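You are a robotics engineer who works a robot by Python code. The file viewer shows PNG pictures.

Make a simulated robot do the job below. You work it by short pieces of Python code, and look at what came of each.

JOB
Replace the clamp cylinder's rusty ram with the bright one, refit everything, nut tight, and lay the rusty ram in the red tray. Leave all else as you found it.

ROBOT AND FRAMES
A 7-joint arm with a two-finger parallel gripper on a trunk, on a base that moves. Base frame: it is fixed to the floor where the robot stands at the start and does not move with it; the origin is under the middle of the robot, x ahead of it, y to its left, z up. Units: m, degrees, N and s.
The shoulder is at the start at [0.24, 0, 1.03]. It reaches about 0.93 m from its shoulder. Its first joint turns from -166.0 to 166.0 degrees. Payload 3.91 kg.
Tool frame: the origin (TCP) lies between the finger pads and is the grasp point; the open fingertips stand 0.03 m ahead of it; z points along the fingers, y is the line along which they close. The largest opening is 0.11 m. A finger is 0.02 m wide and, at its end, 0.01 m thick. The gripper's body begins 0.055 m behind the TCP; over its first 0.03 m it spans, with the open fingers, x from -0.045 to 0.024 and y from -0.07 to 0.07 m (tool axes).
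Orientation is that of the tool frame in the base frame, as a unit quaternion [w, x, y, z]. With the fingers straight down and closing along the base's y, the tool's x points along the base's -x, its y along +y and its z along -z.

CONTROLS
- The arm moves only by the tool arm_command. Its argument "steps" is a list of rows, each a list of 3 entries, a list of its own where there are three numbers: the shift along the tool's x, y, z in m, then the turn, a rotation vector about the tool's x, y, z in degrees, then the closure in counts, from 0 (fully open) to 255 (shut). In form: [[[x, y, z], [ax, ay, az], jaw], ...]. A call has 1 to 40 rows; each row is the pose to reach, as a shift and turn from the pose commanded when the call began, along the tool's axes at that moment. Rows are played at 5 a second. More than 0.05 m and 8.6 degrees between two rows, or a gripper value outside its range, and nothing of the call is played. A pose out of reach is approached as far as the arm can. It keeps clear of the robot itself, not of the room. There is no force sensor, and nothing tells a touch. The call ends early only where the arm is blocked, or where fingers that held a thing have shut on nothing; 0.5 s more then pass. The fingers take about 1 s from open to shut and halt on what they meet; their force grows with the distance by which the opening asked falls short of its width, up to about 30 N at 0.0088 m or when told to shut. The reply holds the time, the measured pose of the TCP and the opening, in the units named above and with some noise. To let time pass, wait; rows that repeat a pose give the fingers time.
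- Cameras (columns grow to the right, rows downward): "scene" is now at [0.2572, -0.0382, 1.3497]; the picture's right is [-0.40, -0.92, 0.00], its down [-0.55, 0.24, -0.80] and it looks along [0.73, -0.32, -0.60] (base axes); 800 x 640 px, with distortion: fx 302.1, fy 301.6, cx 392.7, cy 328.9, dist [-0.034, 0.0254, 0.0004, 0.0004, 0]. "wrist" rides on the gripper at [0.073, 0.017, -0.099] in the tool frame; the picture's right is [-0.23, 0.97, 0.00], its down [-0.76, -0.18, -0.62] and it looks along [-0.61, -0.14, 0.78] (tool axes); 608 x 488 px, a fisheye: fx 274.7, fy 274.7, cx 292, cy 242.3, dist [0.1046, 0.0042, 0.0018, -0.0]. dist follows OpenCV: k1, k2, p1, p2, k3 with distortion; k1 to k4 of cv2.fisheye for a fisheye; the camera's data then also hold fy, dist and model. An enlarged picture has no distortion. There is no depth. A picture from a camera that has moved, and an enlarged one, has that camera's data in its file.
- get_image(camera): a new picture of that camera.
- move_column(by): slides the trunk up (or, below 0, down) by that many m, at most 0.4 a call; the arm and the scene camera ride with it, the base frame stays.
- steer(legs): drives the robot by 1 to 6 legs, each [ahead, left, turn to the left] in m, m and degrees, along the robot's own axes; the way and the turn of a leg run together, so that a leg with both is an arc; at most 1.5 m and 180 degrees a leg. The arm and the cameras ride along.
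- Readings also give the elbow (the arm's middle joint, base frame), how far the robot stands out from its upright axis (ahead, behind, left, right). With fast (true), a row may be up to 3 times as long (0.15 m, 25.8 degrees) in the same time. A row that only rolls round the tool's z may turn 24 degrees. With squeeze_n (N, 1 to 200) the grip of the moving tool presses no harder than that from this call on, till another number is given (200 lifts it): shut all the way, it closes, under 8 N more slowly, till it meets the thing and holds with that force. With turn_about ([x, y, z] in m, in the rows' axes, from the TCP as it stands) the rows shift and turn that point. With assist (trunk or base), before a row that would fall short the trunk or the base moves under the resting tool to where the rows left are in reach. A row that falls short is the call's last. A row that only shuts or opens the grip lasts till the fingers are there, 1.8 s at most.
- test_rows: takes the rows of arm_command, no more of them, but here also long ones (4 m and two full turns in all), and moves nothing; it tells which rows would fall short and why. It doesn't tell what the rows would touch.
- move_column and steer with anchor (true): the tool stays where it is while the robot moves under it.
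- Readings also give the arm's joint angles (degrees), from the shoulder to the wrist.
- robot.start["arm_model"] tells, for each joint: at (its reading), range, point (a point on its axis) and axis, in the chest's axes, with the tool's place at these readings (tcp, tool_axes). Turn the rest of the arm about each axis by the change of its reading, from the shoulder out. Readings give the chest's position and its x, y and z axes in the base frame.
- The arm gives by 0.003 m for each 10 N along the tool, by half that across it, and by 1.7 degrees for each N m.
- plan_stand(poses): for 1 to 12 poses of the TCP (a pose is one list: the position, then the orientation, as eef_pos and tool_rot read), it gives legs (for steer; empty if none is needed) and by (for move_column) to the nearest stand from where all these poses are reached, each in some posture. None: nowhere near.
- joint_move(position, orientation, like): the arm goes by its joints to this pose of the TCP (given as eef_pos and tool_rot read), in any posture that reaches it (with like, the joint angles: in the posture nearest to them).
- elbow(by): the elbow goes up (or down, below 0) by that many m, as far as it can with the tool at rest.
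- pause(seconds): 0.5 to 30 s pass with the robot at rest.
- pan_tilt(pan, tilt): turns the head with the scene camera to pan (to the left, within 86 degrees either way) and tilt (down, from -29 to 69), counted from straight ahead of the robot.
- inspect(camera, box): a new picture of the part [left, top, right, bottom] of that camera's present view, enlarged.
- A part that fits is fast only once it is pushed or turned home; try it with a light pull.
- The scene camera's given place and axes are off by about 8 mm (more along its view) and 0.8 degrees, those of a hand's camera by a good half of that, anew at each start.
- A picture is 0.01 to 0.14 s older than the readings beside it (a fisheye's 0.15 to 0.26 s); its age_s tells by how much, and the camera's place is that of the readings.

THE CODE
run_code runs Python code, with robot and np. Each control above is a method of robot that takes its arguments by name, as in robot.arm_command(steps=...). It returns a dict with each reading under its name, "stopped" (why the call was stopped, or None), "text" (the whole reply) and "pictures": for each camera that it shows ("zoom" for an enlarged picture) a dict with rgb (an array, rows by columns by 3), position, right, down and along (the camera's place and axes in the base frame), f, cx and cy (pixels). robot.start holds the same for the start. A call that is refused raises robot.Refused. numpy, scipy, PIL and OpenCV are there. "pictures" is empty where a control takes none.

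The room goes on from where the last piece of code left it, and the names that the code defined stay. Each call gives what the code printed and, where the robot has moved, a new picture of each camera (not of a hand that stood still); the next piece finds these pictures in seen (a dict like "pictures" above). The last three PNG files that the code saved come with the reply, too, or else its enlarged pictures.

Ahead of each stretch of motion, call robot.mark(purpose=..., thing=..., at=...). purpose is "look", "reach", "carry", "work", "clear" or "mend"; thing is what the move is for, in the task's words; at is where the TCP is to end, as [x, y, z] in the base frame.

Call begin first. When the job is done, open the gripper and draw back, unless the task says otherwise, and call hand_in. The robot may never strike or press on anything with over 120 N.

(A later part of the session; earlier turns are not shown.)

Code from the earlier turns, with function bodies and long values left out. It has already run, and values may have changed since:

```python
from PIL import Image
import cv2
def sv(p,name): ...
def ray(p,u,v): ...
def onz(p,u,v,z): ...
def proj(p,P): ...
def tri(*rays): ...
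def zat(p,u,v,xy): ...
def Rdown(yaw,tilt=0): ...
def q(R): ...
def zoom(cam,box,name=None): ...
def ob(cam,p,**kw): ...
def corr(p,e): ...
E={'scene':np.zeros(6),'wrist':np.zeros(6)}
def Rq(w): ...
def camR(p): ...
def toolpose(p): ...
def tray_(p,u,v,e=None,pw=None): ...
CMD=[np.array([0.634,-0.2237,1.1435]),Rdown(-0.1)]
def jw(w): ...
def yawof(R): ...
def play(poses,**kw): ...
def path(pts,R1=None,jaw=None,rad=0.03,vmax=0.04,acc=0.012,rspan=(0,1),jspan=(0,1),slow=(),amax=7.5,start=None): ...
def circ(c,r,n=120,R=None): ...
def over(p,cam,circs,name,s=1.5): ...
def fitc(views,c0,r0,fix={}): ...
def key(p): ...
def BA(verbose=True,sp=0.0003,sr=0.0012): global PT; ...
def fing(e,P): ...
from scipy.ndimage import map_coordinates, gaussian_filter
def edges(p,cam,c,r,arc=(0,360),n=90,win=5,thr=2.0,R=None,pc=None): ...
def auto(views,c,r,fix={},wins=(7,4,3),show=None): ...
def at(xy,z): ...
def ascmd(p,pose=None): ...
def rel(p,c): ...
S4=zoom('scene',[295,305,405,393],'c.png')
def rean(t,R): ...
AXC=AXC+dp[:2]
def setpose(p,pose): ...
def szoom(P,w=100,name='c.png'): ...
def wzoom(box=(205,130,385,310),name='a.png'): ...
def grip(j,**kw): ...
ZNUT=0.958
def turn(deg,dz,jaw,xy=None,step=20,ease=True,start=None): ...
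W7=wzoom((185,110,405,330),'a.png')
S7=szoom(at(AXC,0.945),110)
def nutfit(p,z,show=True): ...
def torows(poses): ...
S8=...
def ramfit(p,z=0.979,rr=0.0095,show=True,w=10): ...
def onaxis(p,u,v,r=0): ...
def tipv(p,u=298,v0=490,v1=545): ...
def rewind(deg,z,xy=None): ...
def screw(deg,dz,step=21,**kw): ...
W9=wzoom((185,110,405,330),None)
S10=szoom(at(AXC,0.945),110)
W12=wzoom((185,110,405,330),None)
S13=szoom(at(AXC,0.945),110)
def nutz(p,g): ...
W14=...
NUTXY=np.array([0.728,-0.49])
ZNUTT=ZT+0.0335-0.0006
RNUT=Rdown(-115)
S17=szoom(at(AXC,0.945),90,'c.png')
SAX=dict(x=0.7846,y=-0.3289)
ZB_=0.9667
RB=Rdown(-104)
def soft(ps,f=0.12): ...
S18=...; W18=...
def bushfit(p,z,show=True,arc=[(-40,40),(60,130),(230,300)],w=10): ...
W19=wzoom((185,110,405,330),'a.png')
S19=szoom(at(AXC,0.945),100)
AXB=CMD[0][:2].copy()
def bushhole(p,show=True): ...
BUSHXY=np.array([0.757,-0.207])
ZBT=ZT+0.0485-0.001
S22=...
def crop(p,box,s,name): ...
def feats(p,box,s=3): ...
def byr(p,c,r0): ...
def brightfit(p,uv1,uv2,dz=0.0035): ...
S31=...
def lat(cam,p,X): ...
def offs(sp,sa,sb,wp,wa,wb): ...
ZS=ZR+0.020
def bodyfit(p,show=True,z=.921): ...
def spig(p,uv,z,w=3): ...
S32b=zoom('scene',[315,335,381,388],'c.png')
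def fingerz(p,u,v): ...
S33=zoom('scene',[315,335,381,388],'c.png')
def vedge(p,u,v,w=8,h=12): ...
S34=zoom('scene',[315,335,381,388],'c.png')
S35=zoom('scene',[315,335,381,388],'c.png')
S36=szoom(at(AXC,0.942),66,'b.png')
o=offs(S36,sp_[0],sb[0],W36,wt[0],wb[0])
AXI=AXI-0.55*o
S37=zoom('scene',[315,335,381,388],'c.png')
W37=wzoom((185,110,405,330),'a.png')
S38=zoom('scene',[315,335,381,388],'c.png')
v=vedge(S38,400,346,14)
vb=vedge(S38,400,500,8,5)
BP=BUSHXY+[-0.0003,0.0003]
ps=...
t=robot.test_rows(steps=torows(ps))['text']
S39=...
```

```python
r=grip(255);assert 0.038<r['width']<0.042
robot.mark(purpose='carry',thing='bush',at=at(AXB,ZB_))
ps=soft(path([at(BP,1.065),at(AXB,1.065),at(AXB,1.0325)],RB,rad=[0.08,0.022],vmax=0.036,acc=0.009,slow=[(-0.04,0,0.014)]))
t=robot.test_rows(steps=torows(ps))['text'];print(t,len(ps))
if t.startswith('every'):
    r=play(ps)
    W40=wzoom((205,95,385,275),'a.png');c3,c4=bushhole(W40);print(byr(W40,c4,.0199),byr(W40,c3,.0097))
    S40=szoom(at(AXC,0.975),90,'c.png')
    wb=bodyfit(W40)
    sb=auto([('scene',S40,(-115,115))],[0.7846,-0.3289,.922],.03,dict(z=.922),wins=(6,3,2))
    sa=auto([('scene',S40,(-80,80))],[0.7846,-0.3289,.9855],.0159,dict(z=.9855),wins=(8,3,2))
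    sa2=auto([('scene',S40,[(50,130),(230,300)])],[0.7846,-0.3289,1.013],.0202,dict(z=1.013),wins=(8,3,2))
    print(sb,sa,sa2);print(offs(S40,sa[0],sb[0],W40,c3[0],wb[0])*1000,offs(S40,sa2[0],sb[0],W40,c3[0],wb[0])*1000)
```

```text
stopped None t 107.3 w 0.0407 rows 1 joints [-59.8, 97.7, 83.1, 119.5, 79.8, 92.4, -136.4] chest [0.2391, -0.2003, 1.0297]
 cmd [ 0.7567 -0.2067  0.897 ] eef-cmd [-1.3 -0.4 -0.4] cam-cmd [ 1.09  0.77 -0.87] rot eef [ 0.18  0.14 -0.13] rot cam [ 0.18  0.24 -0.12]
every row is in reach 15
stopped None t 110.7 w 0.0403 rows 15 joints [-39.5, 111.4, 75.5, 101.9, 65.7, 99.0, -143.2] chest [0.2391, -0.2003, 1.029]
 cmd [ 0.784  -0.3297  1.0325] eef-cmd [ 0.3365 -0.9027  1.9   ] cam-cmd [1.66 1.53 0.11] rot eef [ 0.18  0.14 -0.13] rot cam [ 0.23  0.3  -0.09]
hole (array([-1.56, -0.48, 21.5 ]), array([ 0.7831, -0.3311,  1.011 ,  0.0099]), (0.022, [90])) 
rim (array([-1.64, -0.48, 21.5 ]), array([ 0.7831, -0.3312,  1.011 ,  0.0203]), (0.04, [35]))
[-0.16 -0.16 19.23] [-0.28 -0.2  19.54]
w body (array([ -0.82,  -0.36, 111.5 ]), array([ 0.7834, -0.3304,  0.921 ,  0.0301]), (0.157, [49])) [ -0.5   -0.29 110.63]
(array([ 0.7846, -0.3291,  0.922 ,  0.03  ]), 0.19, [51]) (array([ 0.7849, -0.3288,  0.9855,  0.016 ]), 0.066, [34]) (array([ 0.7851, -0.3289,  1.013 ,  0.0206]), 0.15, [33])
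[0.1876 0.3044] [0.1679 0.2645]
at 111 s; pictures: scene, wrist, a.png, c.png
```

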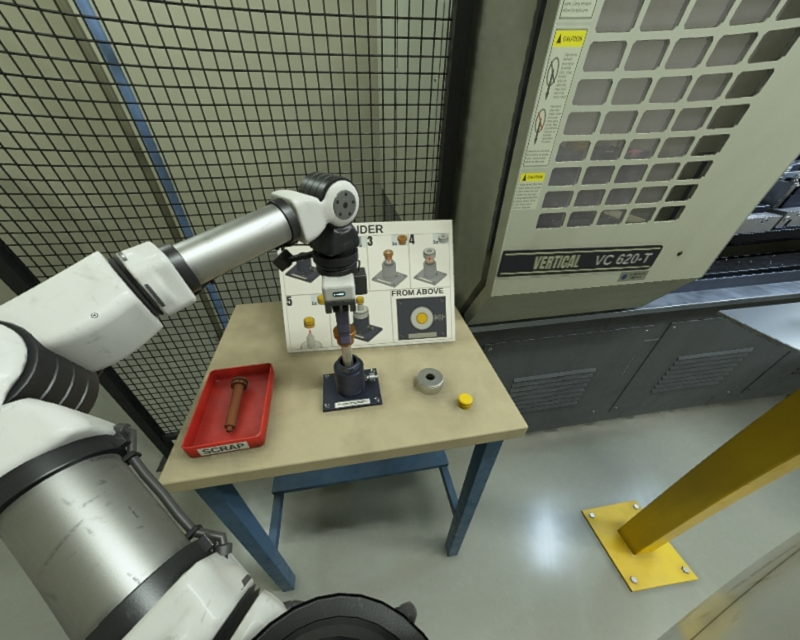

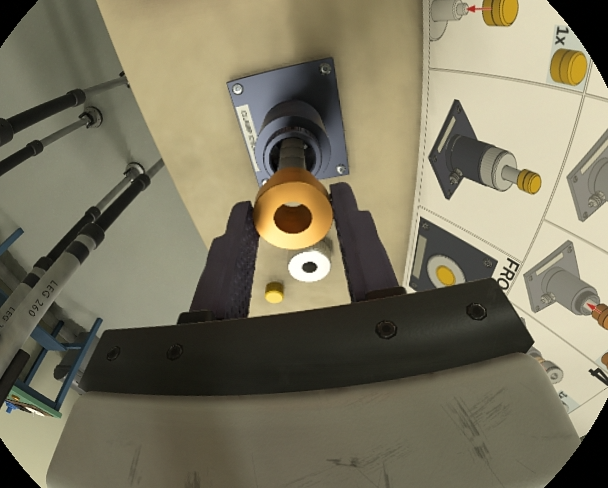

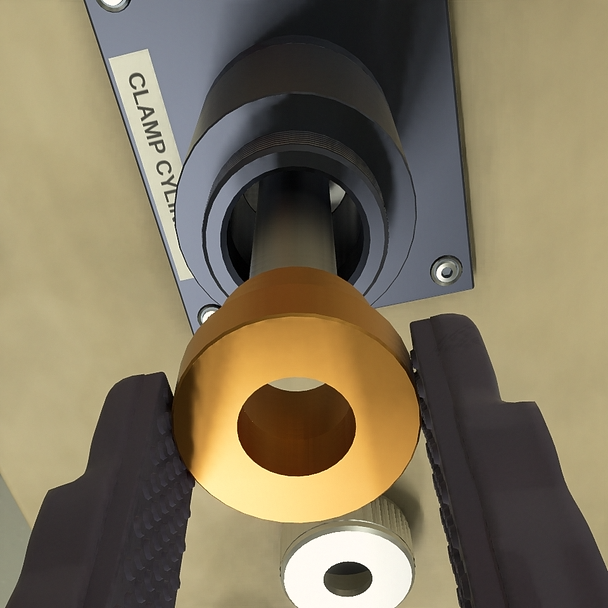

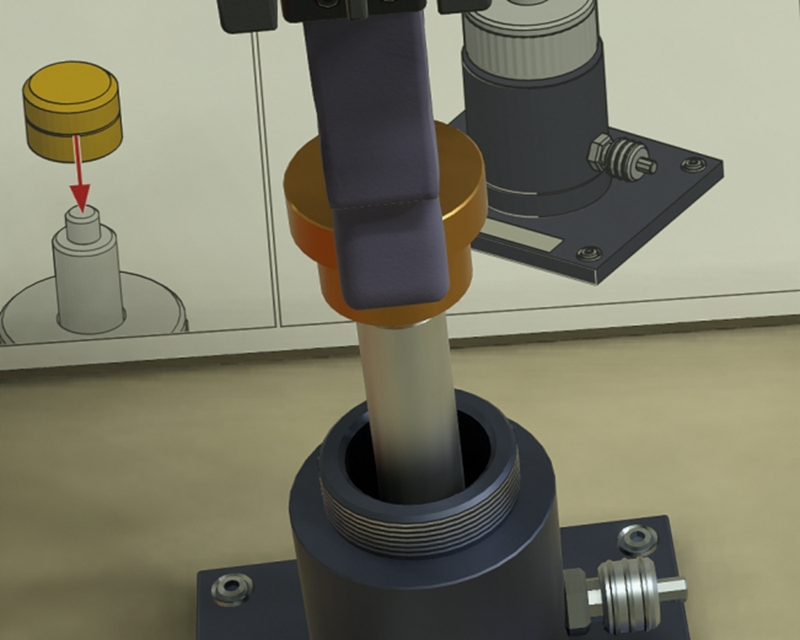

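```python
robot.mark(purpose='carry',thing='bush',at=at(AXB,0.966))
r=play(soft(path([at(AXB,0.9605)],vmax=0.012,acc=0.005,slow=[(0,0.012,0.004),(-0.026,0,0.005)])))
W41=wzoom((185,110,405,330),'a.png');S41=szoom(at(AXC,0.945),100,'c.png')
def bushz(p,z=.9465):
    c=auto([('scene',p,[(50,130),(230,300)])],[0.7846,-0.3289,z],.0204,SAX,wins=(6,3,2));return c
for p in (S17,S18,S19,S41): print(bushz(p))
```

```text
stopped None t 113.5 w 0.0403 rows 14 joints [-40.2, 107.2, 81.3, 107.1, 71.0, 93.0, -144.8] chest [0.2383, -0.1999, 1.0293]
 cmd [ 0.784  -0.3297  0.9605] eef-cmd [-0.2635 -0.8027  6.5   ] cam-cmd [-0.09  0.37  4.96] rot eef [ 0.16 -0.02 -0.22] rot cam [ 0.07  0.07 -0.13]
(array([ 0.7846, -0.3289,  0.9461,  0.0205]), 0.15, [33])
(array([ 0.7846, -0.3289,  0.9463,  0.0204]), 0.254, [36])
(array([ 0.7846, -0.3289,  0.9469,  0.0202]), 0.279, [31])
(array([ 0.7846, -0.3289,  0.9469,  0.0203]), 0.254, [35])
at 114 s; pictures: scene, wrist, a.png, c.png
```

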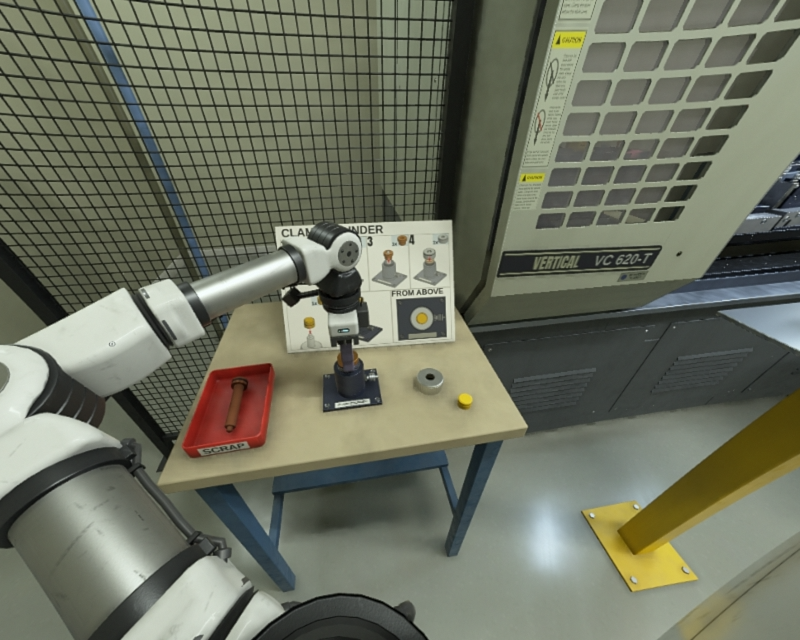

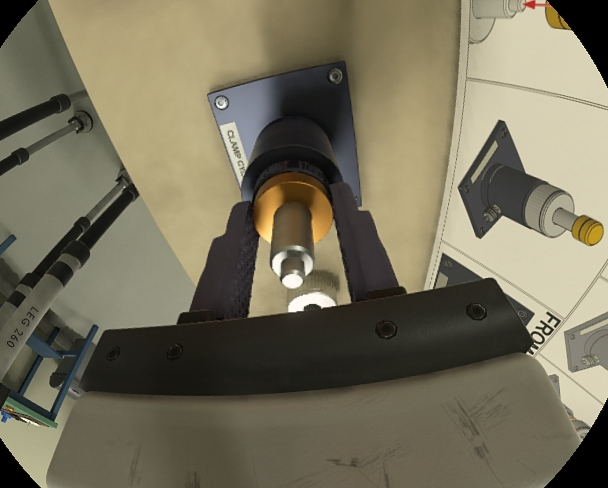

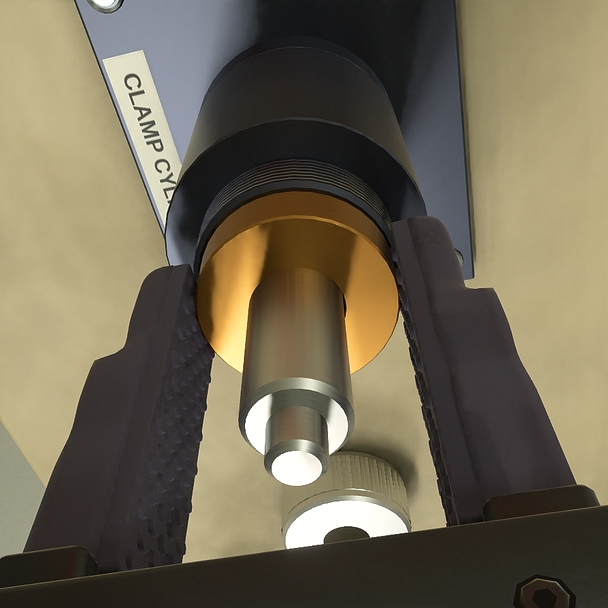

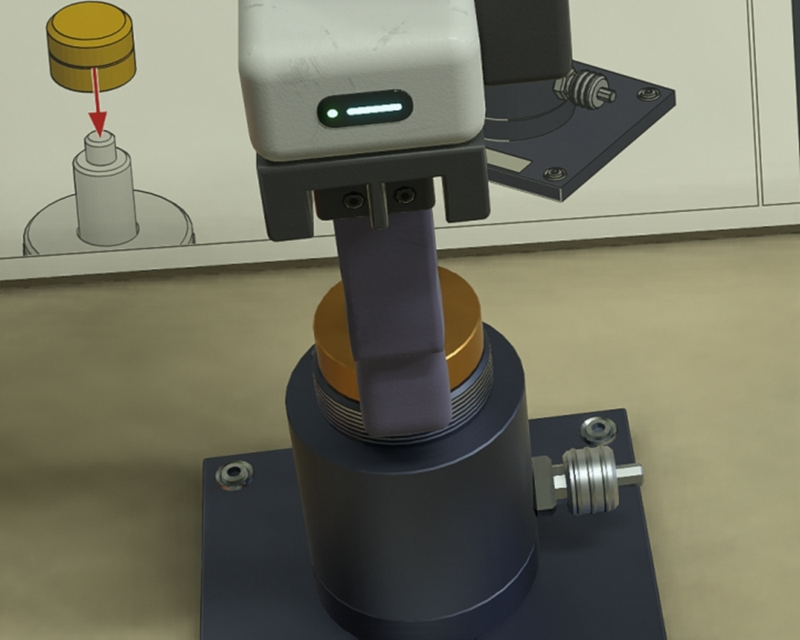

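```python
def strip(pics,P,half=(0.032,0.026),s=8,cam='scene',name='a.png',vert=False):
    out=[]
    for p in pics:
        pc=corr(p,E[cam]);u,v=proj(pc,P)[0];k=p['f']/((np.array(P)-pc['position'])@pc['along'])/1000/s
        W,H=int(half[0]*2000*s),int(half[1]*2000*s)
        M=np.array([[k,0,u-k*W/2],[0,k,v-k*H/2]])
        out.append(cv2.warpAffine(p['rgb'],M,(W,H),flags=cv2.INTER_CUBIC|cv2.WARP_INVERSE_MAP))
    Image.fromarray((np.vstack if vert else np.hstack)(out)).save(name)
strip([S18,S19,S41],[0.7846,-0.3289,0.94],(0.027,0.028),9)
im=np.hstack([cv2.resize(p['rgb'][100:500,180:420],None,fx=2,fy=2,interpolation=cv2.INTER_CUBIC) for p in (W18,W19,W41)]);Image.fromarray((255*(im/255.)**0.7).astype(np.uint8)).save('b.png')
```

```text
at 114 s; pictures: a.png, b.png
```

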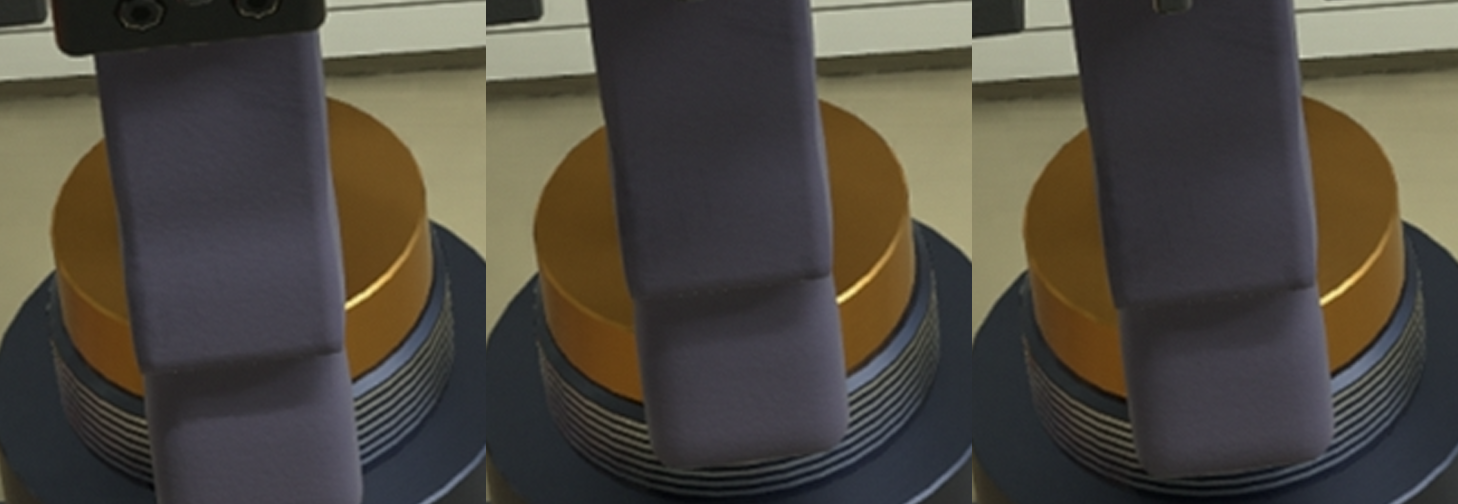

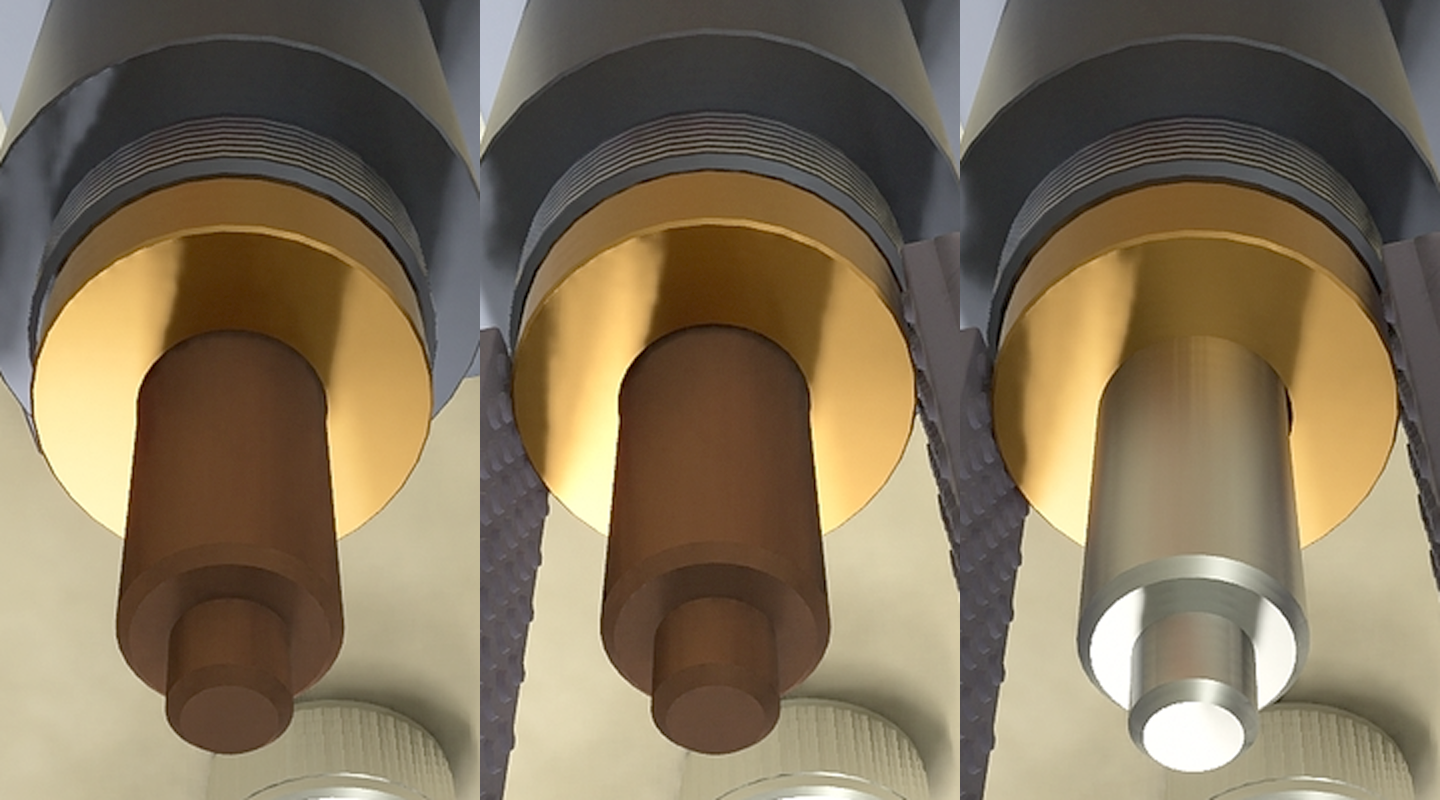

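```python
robot.mark(purpose='clear',thing='bush',at=at(AXB,0.965))
p=np.array(at(AXB,0.965))
r=play([(p,CMD[1],255),(p,CMD[1],jw(0.075))])
NP=NUTXY+[-0.0001,0.0002];ZNP=ZNUTT+0.0003
robot.mark(purpose='reach',thing='nut',at=at(NP,ZNP))
ps=soft(path([at(AXB,1.045),at(NP,1.02),at(NP,ZNP)],RNUT,rad=[0.035,0.07],rspan=(0.2,0.6),slow=[(-0.035,0,0.018)]))
t=robot.test_rows(steps=torows(ps))['text'];print(t,len(ps))
if t.startswith('every'):
    r=play(ps)
    W42=wzoom((185,110,405,330),'a.png');nutfit(W42,CMD[0][2]-.006)
    S42=szoom(at(AXC,0.945),90,None);strip([S17,S42],[0.7846,-0.3289,0.955],(0.034,0.042),9,name='c.png');print(bushz(S17),bushz(S42))
```

```text
stopped None t 114.4 w 0.0755 rows 2 joints [-40.3, 107.2, 81.4, 107.3, 71.1, 92.8, -144.9] chest [0.2394, -0.2009, 1.0305]
 cmd [ 0.784  -0.3297  0.965 ] eef-cmd [-0.2635 -0.8027 -0.1   ] cam-cmd [ 0.95  0.57 -0.92] rot eef [ 0.16 -0.02 -0.22] rot cam [ 0.14  0.08 -0.07]
every row is in reach 14
stopped None t 117.4 w 0.0755 rows 14 joints [-17.2, 104.3, 92.2, 106.5, 76.9, 84.1, -153.8] chest [0.2395, -0.2008, 1.031]
 cmd [ 0.7279 -0.4898  0.8827] eef-cmd [-0.7  0.2  0. ] cam-cmd [ 1.25  1.69 -1.99] rot eef [ 0.22 -0.13  0.35] rot cam [ 0.33 -0.07  0.38]
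hole (array([2.27, 0.65, 6.  ]), array([ 0.7295, -0.488 ,  0.8767,  0.0099]), (0.021, [42])) 
top (array([2.27, 0.66, 6.  ]), array([ 0.7295, -0.488 ,  0.8767,  0.0256]), (0.038, [40])) 
 -> in tool [-0.19  0.13  9.44] [ 0.7279 -0.49    0.8733]
(array([ 0.7846, -0.3289,  0.9461,  0.0205]), 0.15, [33]) (array([ 0.7846, -0.3289,  0.9461,  0.0205]), 0.14, [32])
at 117 s; pictures: scene, wrist, a.png, c.png
```

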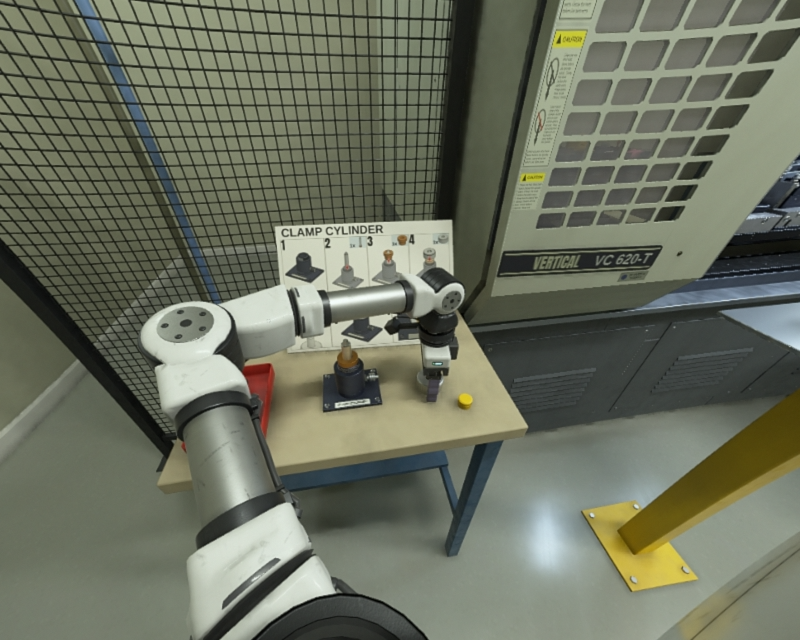

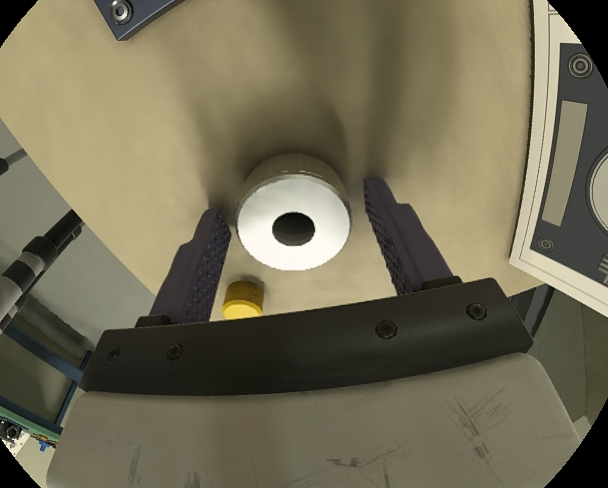

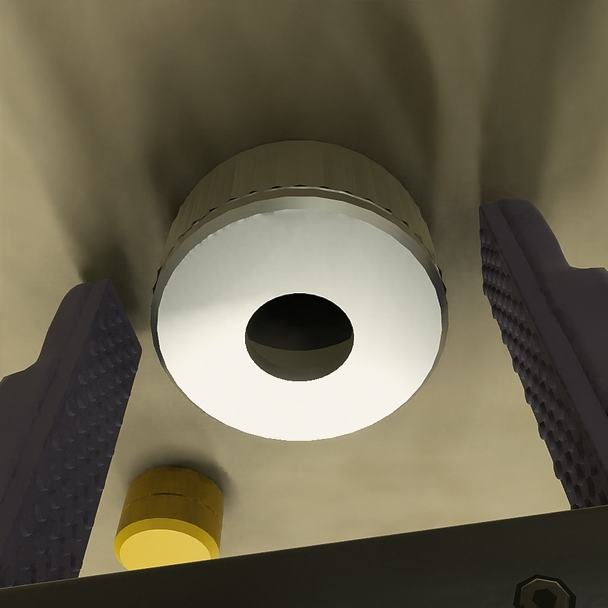

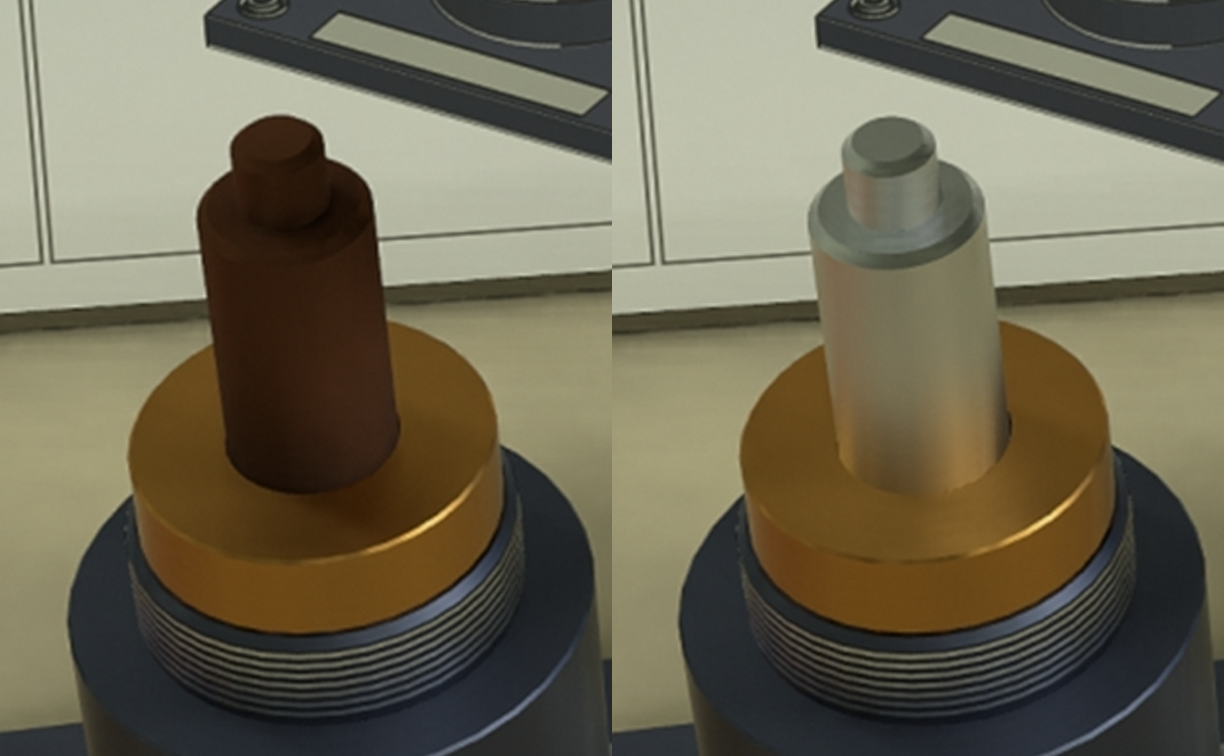

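```python
r=grip(255);assert 0.054<r['width']<0.057
W43=wzoom((185,110,405,330),None);X=nutfit(W43,CMD[0][2]-.006)
RN=Rdown(-90);AXN=np.array([0.7841,-0.3297])
robot.mark(purpose='carry',thing='nut',at=at(AXN,ZNUT+0.006))
ps=soft(path([at(NP,1.04),at(AXN,1.06),at(AXN,0.9965)],RN,rad=[0.075,0.028],rspan=(0.4,0.8),vmax=0.038,acc=0.009,slow=[(-0.055,0,0.014)]))
t=robot.test_rows(steps=torows(ps))['text'];print(t,len(ps))
if t.startswith('every'):
    r=play(ps)
    W44=wzoom((185,90,405,310),'a.png');X=nutfit(W44,CMD[0][2]-.006)
    S44=szoom(at(AXC,0.96),100,'c.png')
    wb=bodyfit(W44)
    sb=auto([('scene',S44,(-115,115))],[0.7846,-0.3289,.922],.03,dict(z=.922),wins=(6,3,2))
    z=CMD[0][2]-0.0337
    sa=auto([('scene',S44,[(-85,-20),(45,85)])],[0.7846,-0.3289,z],.0278,dict(z=z),wins=(8,3,2))
    print(sb,sa);print(offs(S44,sa[0],sb[0],W44,X,wb[0])*1000)
```

```text
stopped None t 118.7 w 0.0557 rows 1 joints [-17.2, 104.3, 92.2, 106.5, 76.9, 84.0, -153.6] chest [0.2395, -0.2009, 1.031]
 cmd [ 0.7279 -0.4898  0.8827] eef-cmd [-0.7  0.   0.1] cam-cmd [ 2.11  0.84 -1.9 ] rot eef [ 0.   -0.    0.09] rot cam [0.14 0.06 0.16]
hole (array([ 0.49, -0.13,  6.  ]), array([ 0.728 , -0.4893,  0.8767,  0.0101]), (0.028, [42])) 
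top (array([ 0.48, -0.12,  6.  ]), array([ 0.728 , -0.4893,  0.8767,  0.0263]), (0.03, [38])) 
 -> in tool [-0.11 -0.25  6.81] [ 0.7276 -0.4898  0.8759]
every row is in reach 17
stopped None t 122.3 w 0.0557 rows 17 joints [-40.4, 110.8, 79.8, 105.2, 67.3, 94.1, -157.8] chest [0.2395, -0.2009, 1.0306]
 cmd [ 0.7841 -0.3297  0.9965] eef-cmd [ 0.5 -1.2 -0.7] cam-cmd [ 1.19  2.82 -3.49] rot eef [0.24 0.08 0.16] rot cam [0.25 0.11 0.06]
hole (array([ 0.47, -0.14,  6.  ]), array([ 0.784 , -0.3292,  0.9905,  0.0102]), (0.05, [39])) 
top (array([ 0.48, -0.12,  6.  ]), array([ 0.784 , -0.3292,  0.9905,  0.0263]), (0.039, [42])) 
 -> in tool [-0.14 -0.26  6.84] [ 0.7838 -0.3298  0.9897]
w body (array([-1.86, -0.93, 75.5 ]), array([ 0.7832, -0.3316,  0.921 ,  0.0302]), (0.201, [48])) [-1.36 -0.82 74.38]
(array([ 0.7846, -0.3289,  0.922 ,  0.03  ]), 0.172, [50]) (array([ 0.784 , -0.3283,  0.9628,  0.028 ]), 0.044, [25])
[0.387  0.4261]
at 122 s; pictures: scene, wrist, a.png, c.png
```

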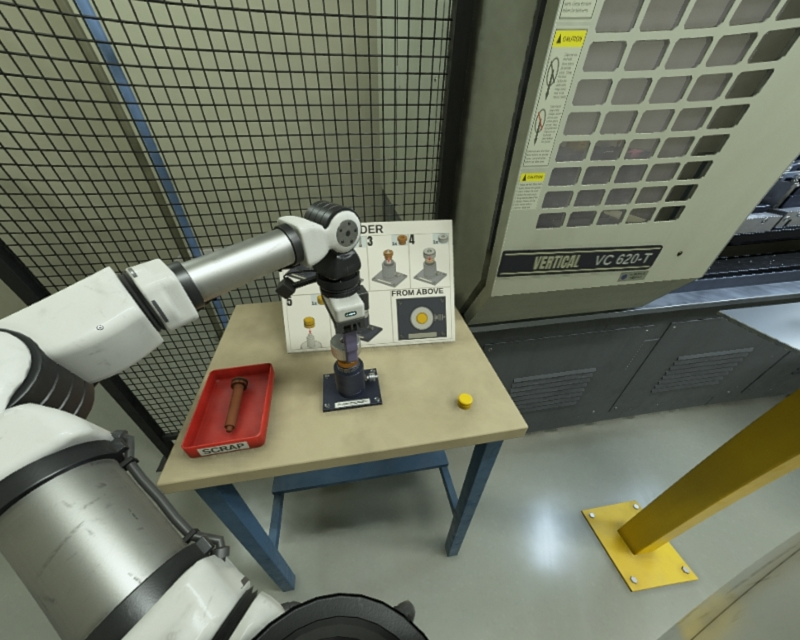

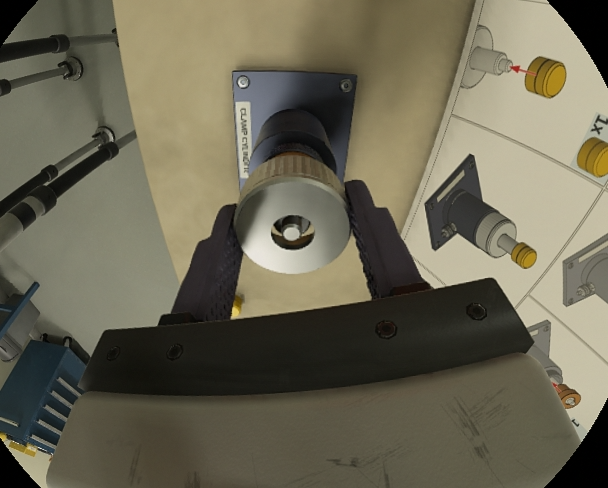

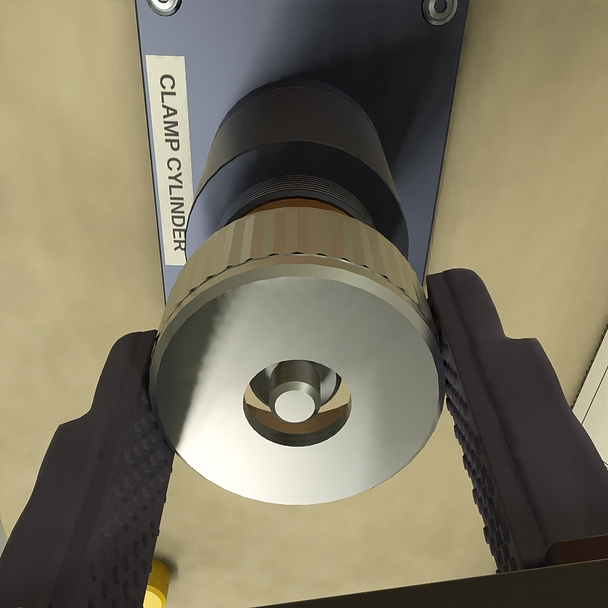

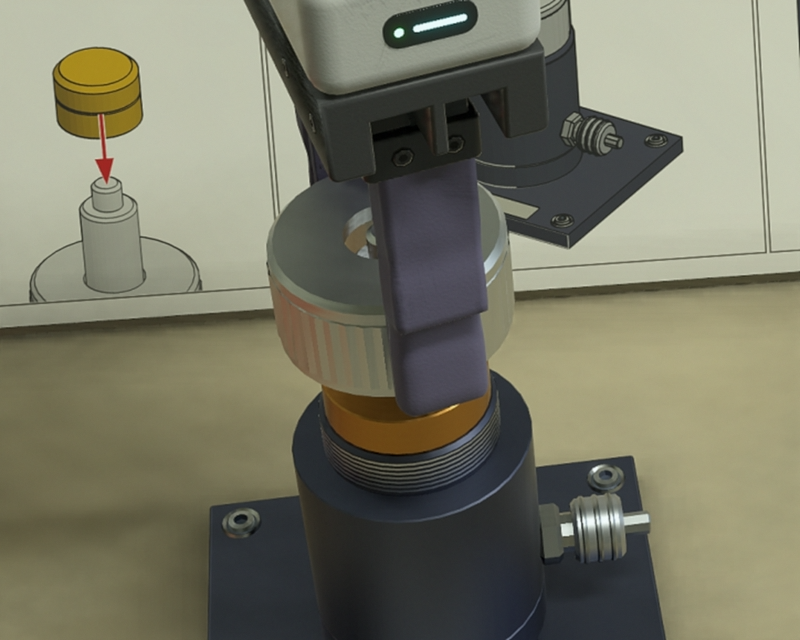

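```python
AXN=AXN-[0.0002,0.0002]
robot.mark(purpose='carry',thing='nut',at=at(AXN,0.9648))
r=play(path([at(AXN,0.9628)],vmax=0.007,acc=0.004,slow=[(-0.008,0,0.004)]))
S45=szoom(at(AXC,0.945),110,'b.png');r0=nutz(S45,0.006)
if 0.003<r0<0.0078:
    r=screw(-315,-0.0013)
    S46=szoom(at(AXC,0.945),110,'c.png');rise=nutz(S46,0.005)
W46=wzoom((185,110,405,330),'a.png');nutfit(W46,CMD[0][2]-.006)
```

```text
stopped None t 124.0 w 0.0557 rows 7 joints [-40.4, 108.9, 82.7, 107.2, 69.8, 91.3, -158.5] chest [0.2393, -0.2009, 1.0308]
 cmd [ 0.7839 -0.3299  0.9628] eef-cmd [0.5 0.2 1.6] cam-cmd [1.07 0.6  0.81] rot eef [0.08 0.08 0.16] rot cam [0.26 0.14 0.17]
nut rise 6.14 (0.092, [17]) 6.06 (0.218, [16])
stopped None t 127.6 w 0.0557 rows 16 joints [-38.9, 99.8, 76.6, 107.4, 76.4, 99.5, 154.0] chest [0.2392, -0.2004, 1.0309]
 cmd [ 0.7839 -0.3299  0.9615] eef-cmd [ 0.9 -0.1  1.9] cam-cmd [ 0.87  1.24 -0.02] rot eef [-0.06  0.15  0.08] rot cam [-0.11  0.21  0.12]
nut rise 4.72 (0.081, [17]) 4.7 (0.264, [13])
hole (array([0.85, 0.17, 6.  ]), array([ 0.7834, -0.3292,  0.9555,  0.0098]), (0.12, [42])) 
top (array([ 0.47, -0.11,  6.  ]), array([ 0.7835, -0.3296,  0.9555,  0.0263]), (0.036, [40])) 
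 -> in tool [-0.21 -0.26  6.93] [ 0.7839 -0.3302  0.9546]
at 128 s; pictures: scene, wrist, b.png, c.png, a.png
```

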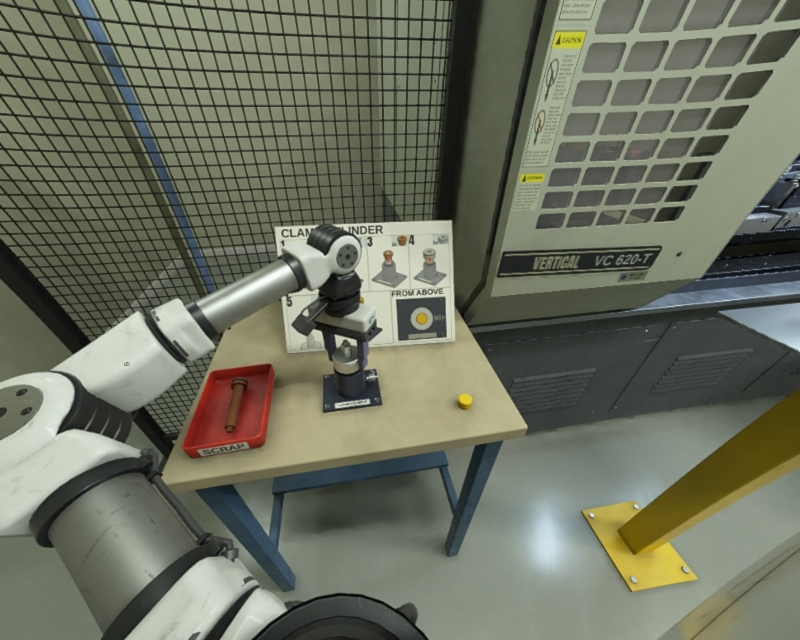

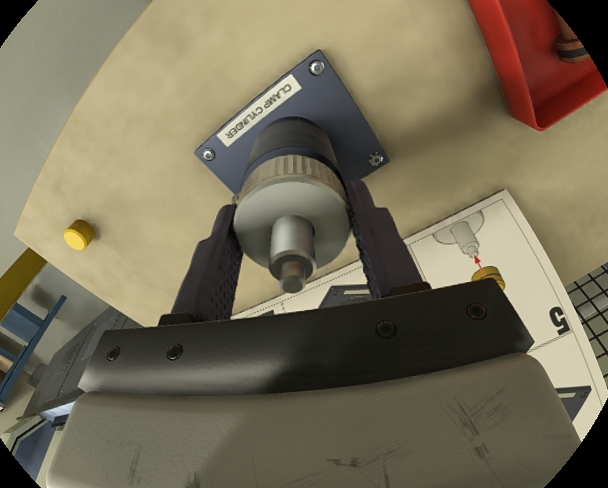

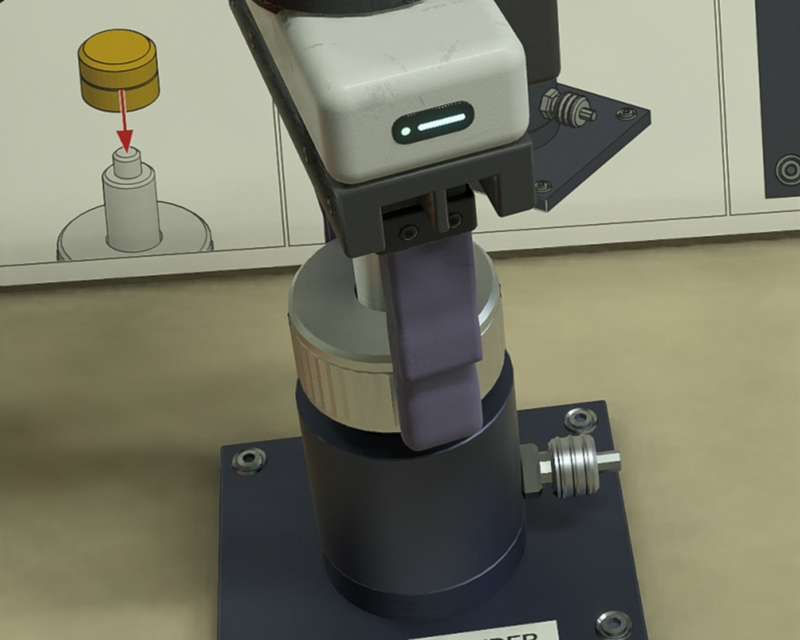

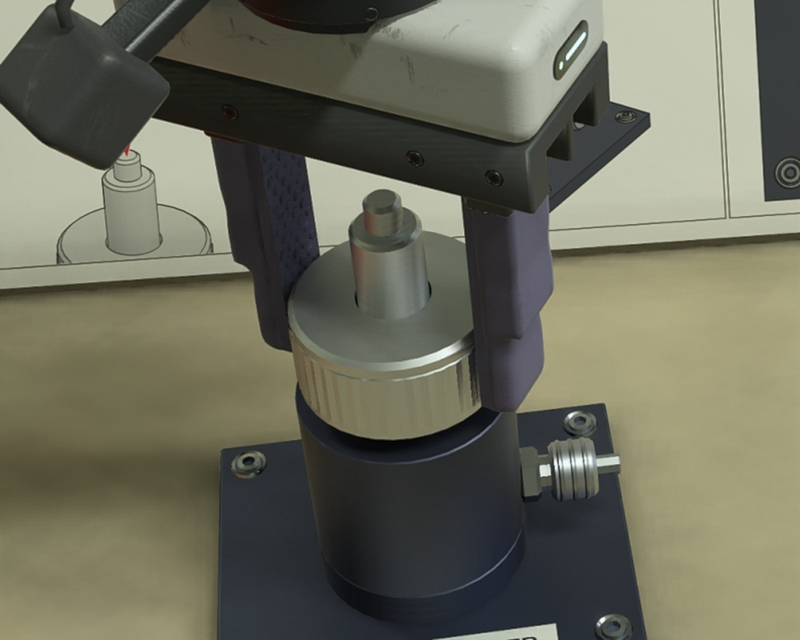

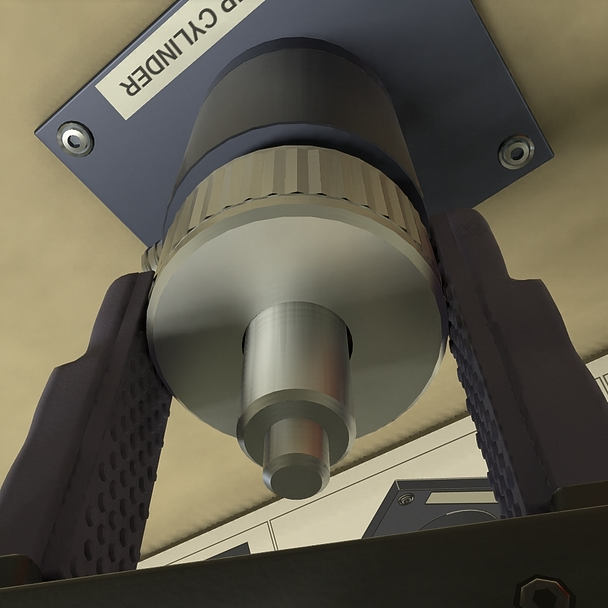

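```python
def azel(p,X):
    pc=corr(p,E['wrist']);o=p['R'].inv().apply(pc['position']-p['tcp']);d=p['R'].inv().apply(X-pc['position']);return o,d
for n,p,zs,rs in (('W7',W7,.0218,0),('W9',W9,.0203,1.33),('W12',W12,.0197,2.66),('W14',W14,.0165,5.35),('W46',W46,.0163,4.72)):
    Xn=nutfit(p,p['tcp'][2]-.006,False)
    c=auto([('wrist',p,[(95,135),(225,265)])],at(Xn,p['tcp'][2]+zs),.0095,dict(z=p['tcp'][2]+zs),wins=(4,3,2))
    c2=auto([('wrist',p,(100,260))],at(Xn,p['tcp'][2]+zs+.0095),.005,dict(z=p['tcp'][2]+zs+.0095),wins=(4,3,2))
    o=corr(p,E['wrist'])['position'];nl=lat('wrist',p,Xn);D=np.linalg.norm(Xn[:2]-o[:2]);out=[]
    for cc in (c,c2):
        d=cc[0][:3]-o;Y=o+d*D/np.linalg.norm(d[:2]);out.append((round(nl@(Y[:2]-Xn[:2])*1000,2),round((Y[2]-Xn[2])*1000+rs,2),round(cc[0][3]*D/np.linalg.norm(d[:2])*1000,2),cc[1]))
    print(n,out)
S47=szoom(at(AXC,0.97),60,None)
strip([S7,S46,S47],[0.7846,-0.3289,0.972],(0.014,0.024),16,name='c.png')
im=np.hstack([cv2.resize(p['rgb'][290:520,220:375],None,fx=4,fy=4,interpolation=cv2.INTER_CUBIC) for p in (W14,W46)]);Image.fromarray((255*(im/255.)**0.7).astype(np.uint8)).save('b.png')
```

```text
W7 [(np.float64(0.05), np.float64(27.78), np.float64(9.52), 0.022), (np.float64(0.03), np.float64(37.26), np.float64(4.75), 0.096)]
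W9 [(np.float64(-0.04), np.float64(27.82), np.float64(9.48), 0.022), (np.float64(-0.06), np.float64(37.11), np.float64(4.81), 0.091)]
W12 [(np.float64(0.03), np.float64(27.81), np.float64(9.51), 0.021), (np.float64(0.03), np.float64(37.19), np.float64(4.8), 0.084)]
W14 [(np.float64(-0.03), np.float64(27.87), np.float64(9.51), 0.022), (np.float64(-0.04), np.float64(37.13), np.float64(4.88), 0.064)]
W46 [(np.float64(-0.2), np.float64(26.55), np.float64(9.83), 0.188), (np.float64(-0.23), np.float64(36.94), np.float64(4.82), 0.103)]
at 128 s; pictures: c.png, b.png
```

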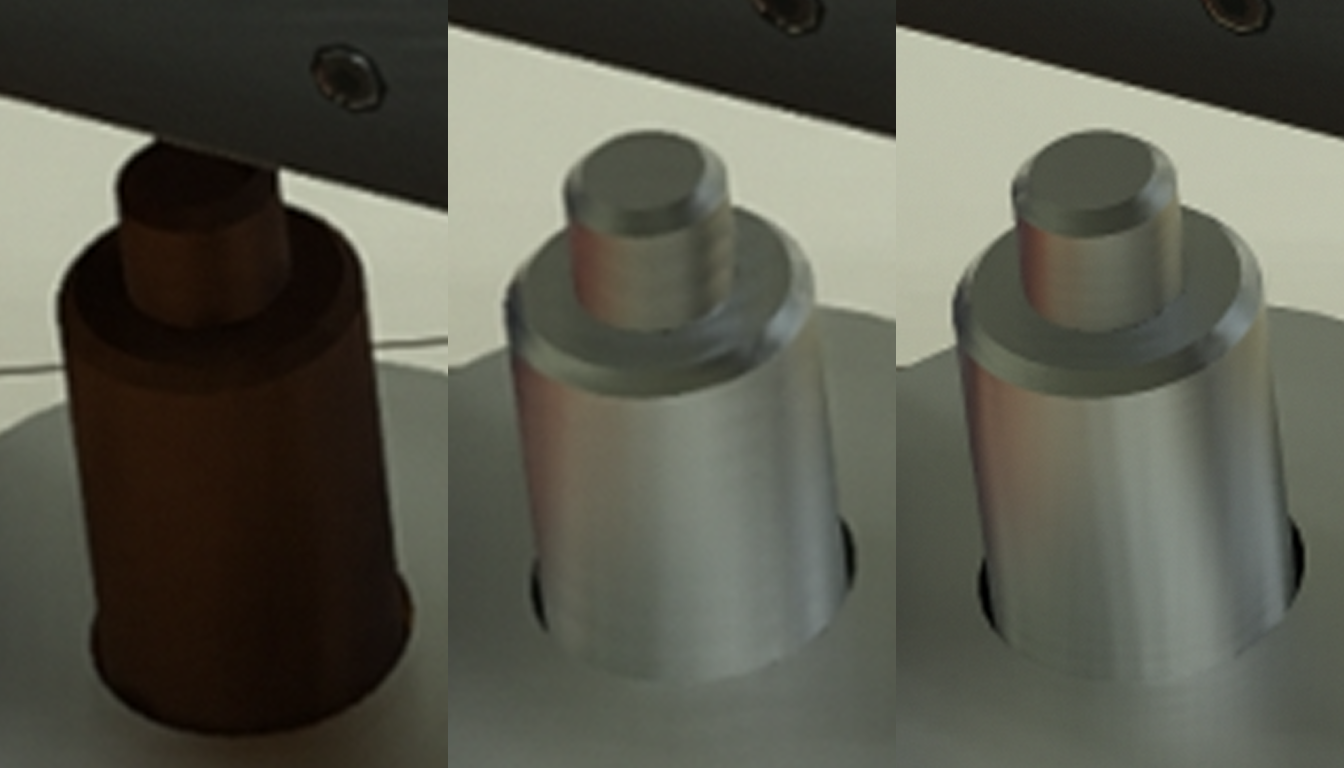

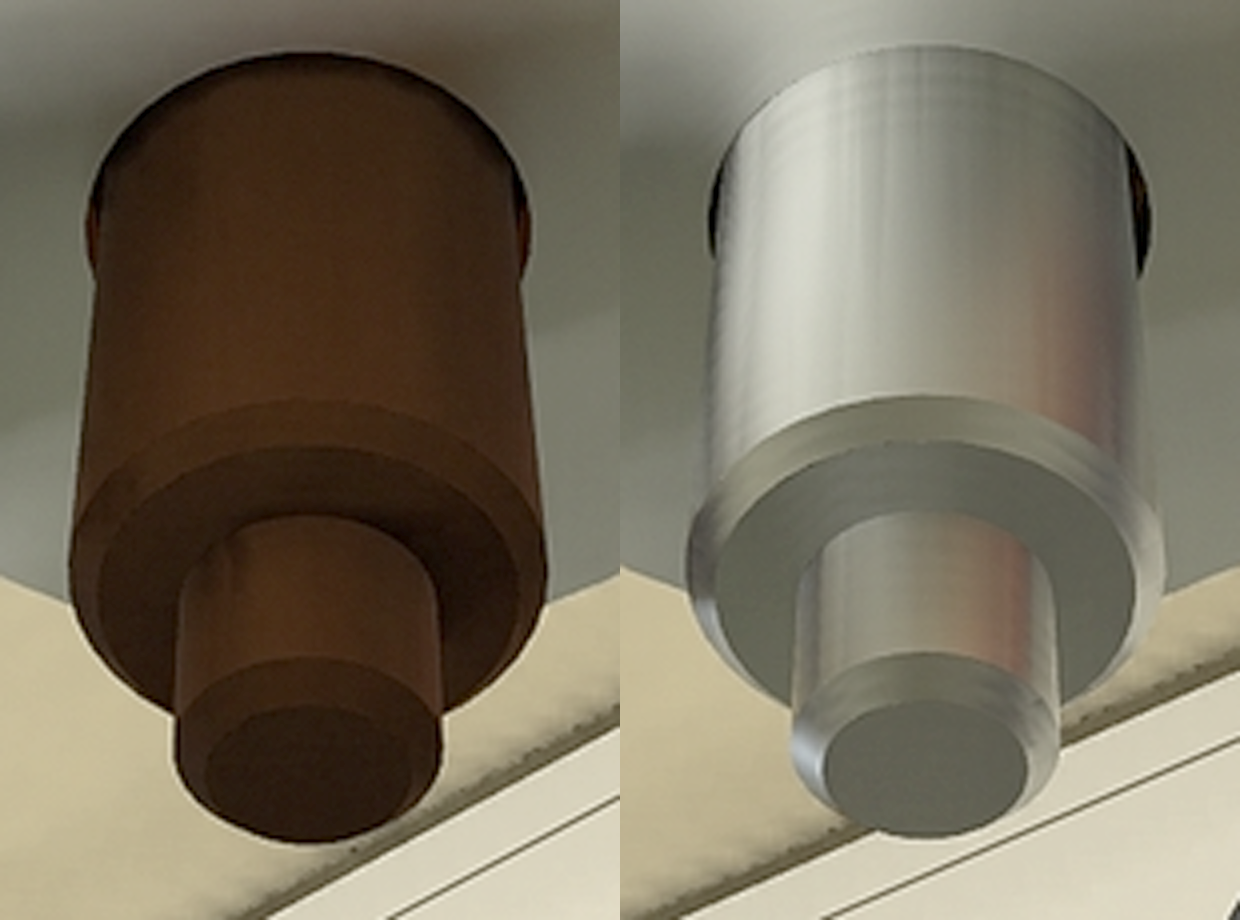

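```python
def hedge(p,u,v,w=6,h=3):
    im=gaussian_filter(p['rgb'].astype(float),(.8,.8,0))[v-h:v+h+1,u-w:u+w+1].mean(0);g=np.linalg.norm(np.gradient(im,axis=0),axis=1);i=g[1:-1].argmax()+1
    return u-w+i+0.5*(g[i-1]-g[i+1])/(g[i-1]-2*g[i]+g[i+1])
for n,p in (('press1',S32b),('pull1',S33),('pause',S34),('free',S35),('press2',S37),('pull2',S38),('hover1',S31),('hover2',S36)):
    sb=auto([('scene',p,(-115,115))],[0.7846,-0.3289,.922],.03,dict(z=.922,r=.03),wins=(6,3,2));pc=corr(p,E['scene']);nl=lat('scene',p,sb[0])
    if n[:5]!='hover':
        v0=int(vedge(p,400,346,14))-40;a=hedge(p,325,v0);b=hedge(p,463,v0)
    else:
        v0=8;a=hedge(p,291 if p is S31 else 272,v0);b=hedge(p,436 if p is S31 else 419,v0)
    X=fingerz(p,(a+b)/2,v0);print(n,round(a,1),round(b,1),'finger lateral',round(nl@(X[:2]-sb[0][:2])*1000,2),sb[0][:2])
for n,p in (('S17',S17),('S42',S42)):
    sb=auto([('scene',p,(-115,115))],[0.7846,-0.3289,.922],.03,dict(z=.922,r=.03),wins=(6,3,2))
    c=auto([('scene',p,[(80,145),(215,280)])],[0.7846,-0.3289,.9461],.0205,dict(z=.9461,r=.0205),wins=(3,2))
    print(n,'bush',((c[0]-sb[0])[:2]*1000).round(2),c[1],(c[0][:2]*1000).round(2))
for n,p,g in (('S7',S7,0),('S8',S8,1.32),('S10',S10,2.66),('S13',S13,4.0),('S45',S45,6.1),('S46',S46,4.72)):
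    sb=auto([('scene',p,(-80,80))],[0.7846,-0.3289,.8645],.03,dict(z=.8645,r=.03),wins=(6,3,2))
    c=auto([('scene',p,[(-88,-5),(72,88)])],[0.7846,-0.3289,.9243+g/1000],.028,dict(z=.9243+g/1000,r=.028),wins=(3,2))
    print(n,'nut lateral',round(lat('scene',p,c[0])@(c[0][:2]-[0.7846,-0.3289])*1000,2),c[1])
for n,p in (('S4',S4),('S17',S17),('S22',S22),('S39',S39),('S42',S42),('S46',S46),('S47',S47)):
    c=auto([('scene',p,(80,280))],[0.7846,-0.3289,.9885],.005,dict(z=.9885),wins=(4,2));print(n,'spigot',(c[0]*1000).round(2),c[1])
```

```text
press1 324.8 463.4 finger lateral 0.75 [ 0.7845 -0.3289]
pull1 324.9 463.7 finger lateral 0.71 [ 0.7844 -0.3289]
pause 324.9 463.7 finger lateral 0.73 [ 0.7844 -0.329 ]
free 323.6 462.7 finger lateral 0.72 [ 0.7843 -0.3289]
press2 326.9 465.5 finger lateral 0.4 [ 0.7844 -0.3289]
pull2 326.7 465.6 finger lateral 0.48 [ 0.7845 -0.329 ]
hover1 290.4 433.5 finger lateral -0.35 [ 0.7847 -0.329 ]
hover2 269.8 418.9 finger lateral 2.21 [ 0.7847 -0.329 ]
S17 bush [0.06 0.04] 0.061 [ 784.65 -328.96]
S42 bush [0.06 0.01] 0.065 [ 784.72 -328.92]
S7 nut lateral 0.06 0.089
S8 nut lateral -0.04 0.121
S10 nut lateral -0.07 0.132
S13 nut lateral -0.04 0.083
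S45 nut lateral -0.02 0.134
S46 nut lateral 0.0 0.064
S4 spigot [ 784.94 -328.71  988.5     4.93] 0.062
S17 spigot [ 784.93 -328.71  988.5     4.93] 0.083
S22 spigot [ 784.92 -328.69  988.5     4.96] 0.09
S39 spigot [ 784.52 -328.56  988.5     4.97] 0.115
S42 spigot [ 784.61 -328.57  988.5     4.96] 0.133
S46 spigot [ 784.46 -328.64  988.5     4.94] 0.13
S47 spigot [ 784.48 -328.69  988.5     4.97] 0.107
at 128 s; pictures: none, as the robot has not moved
```

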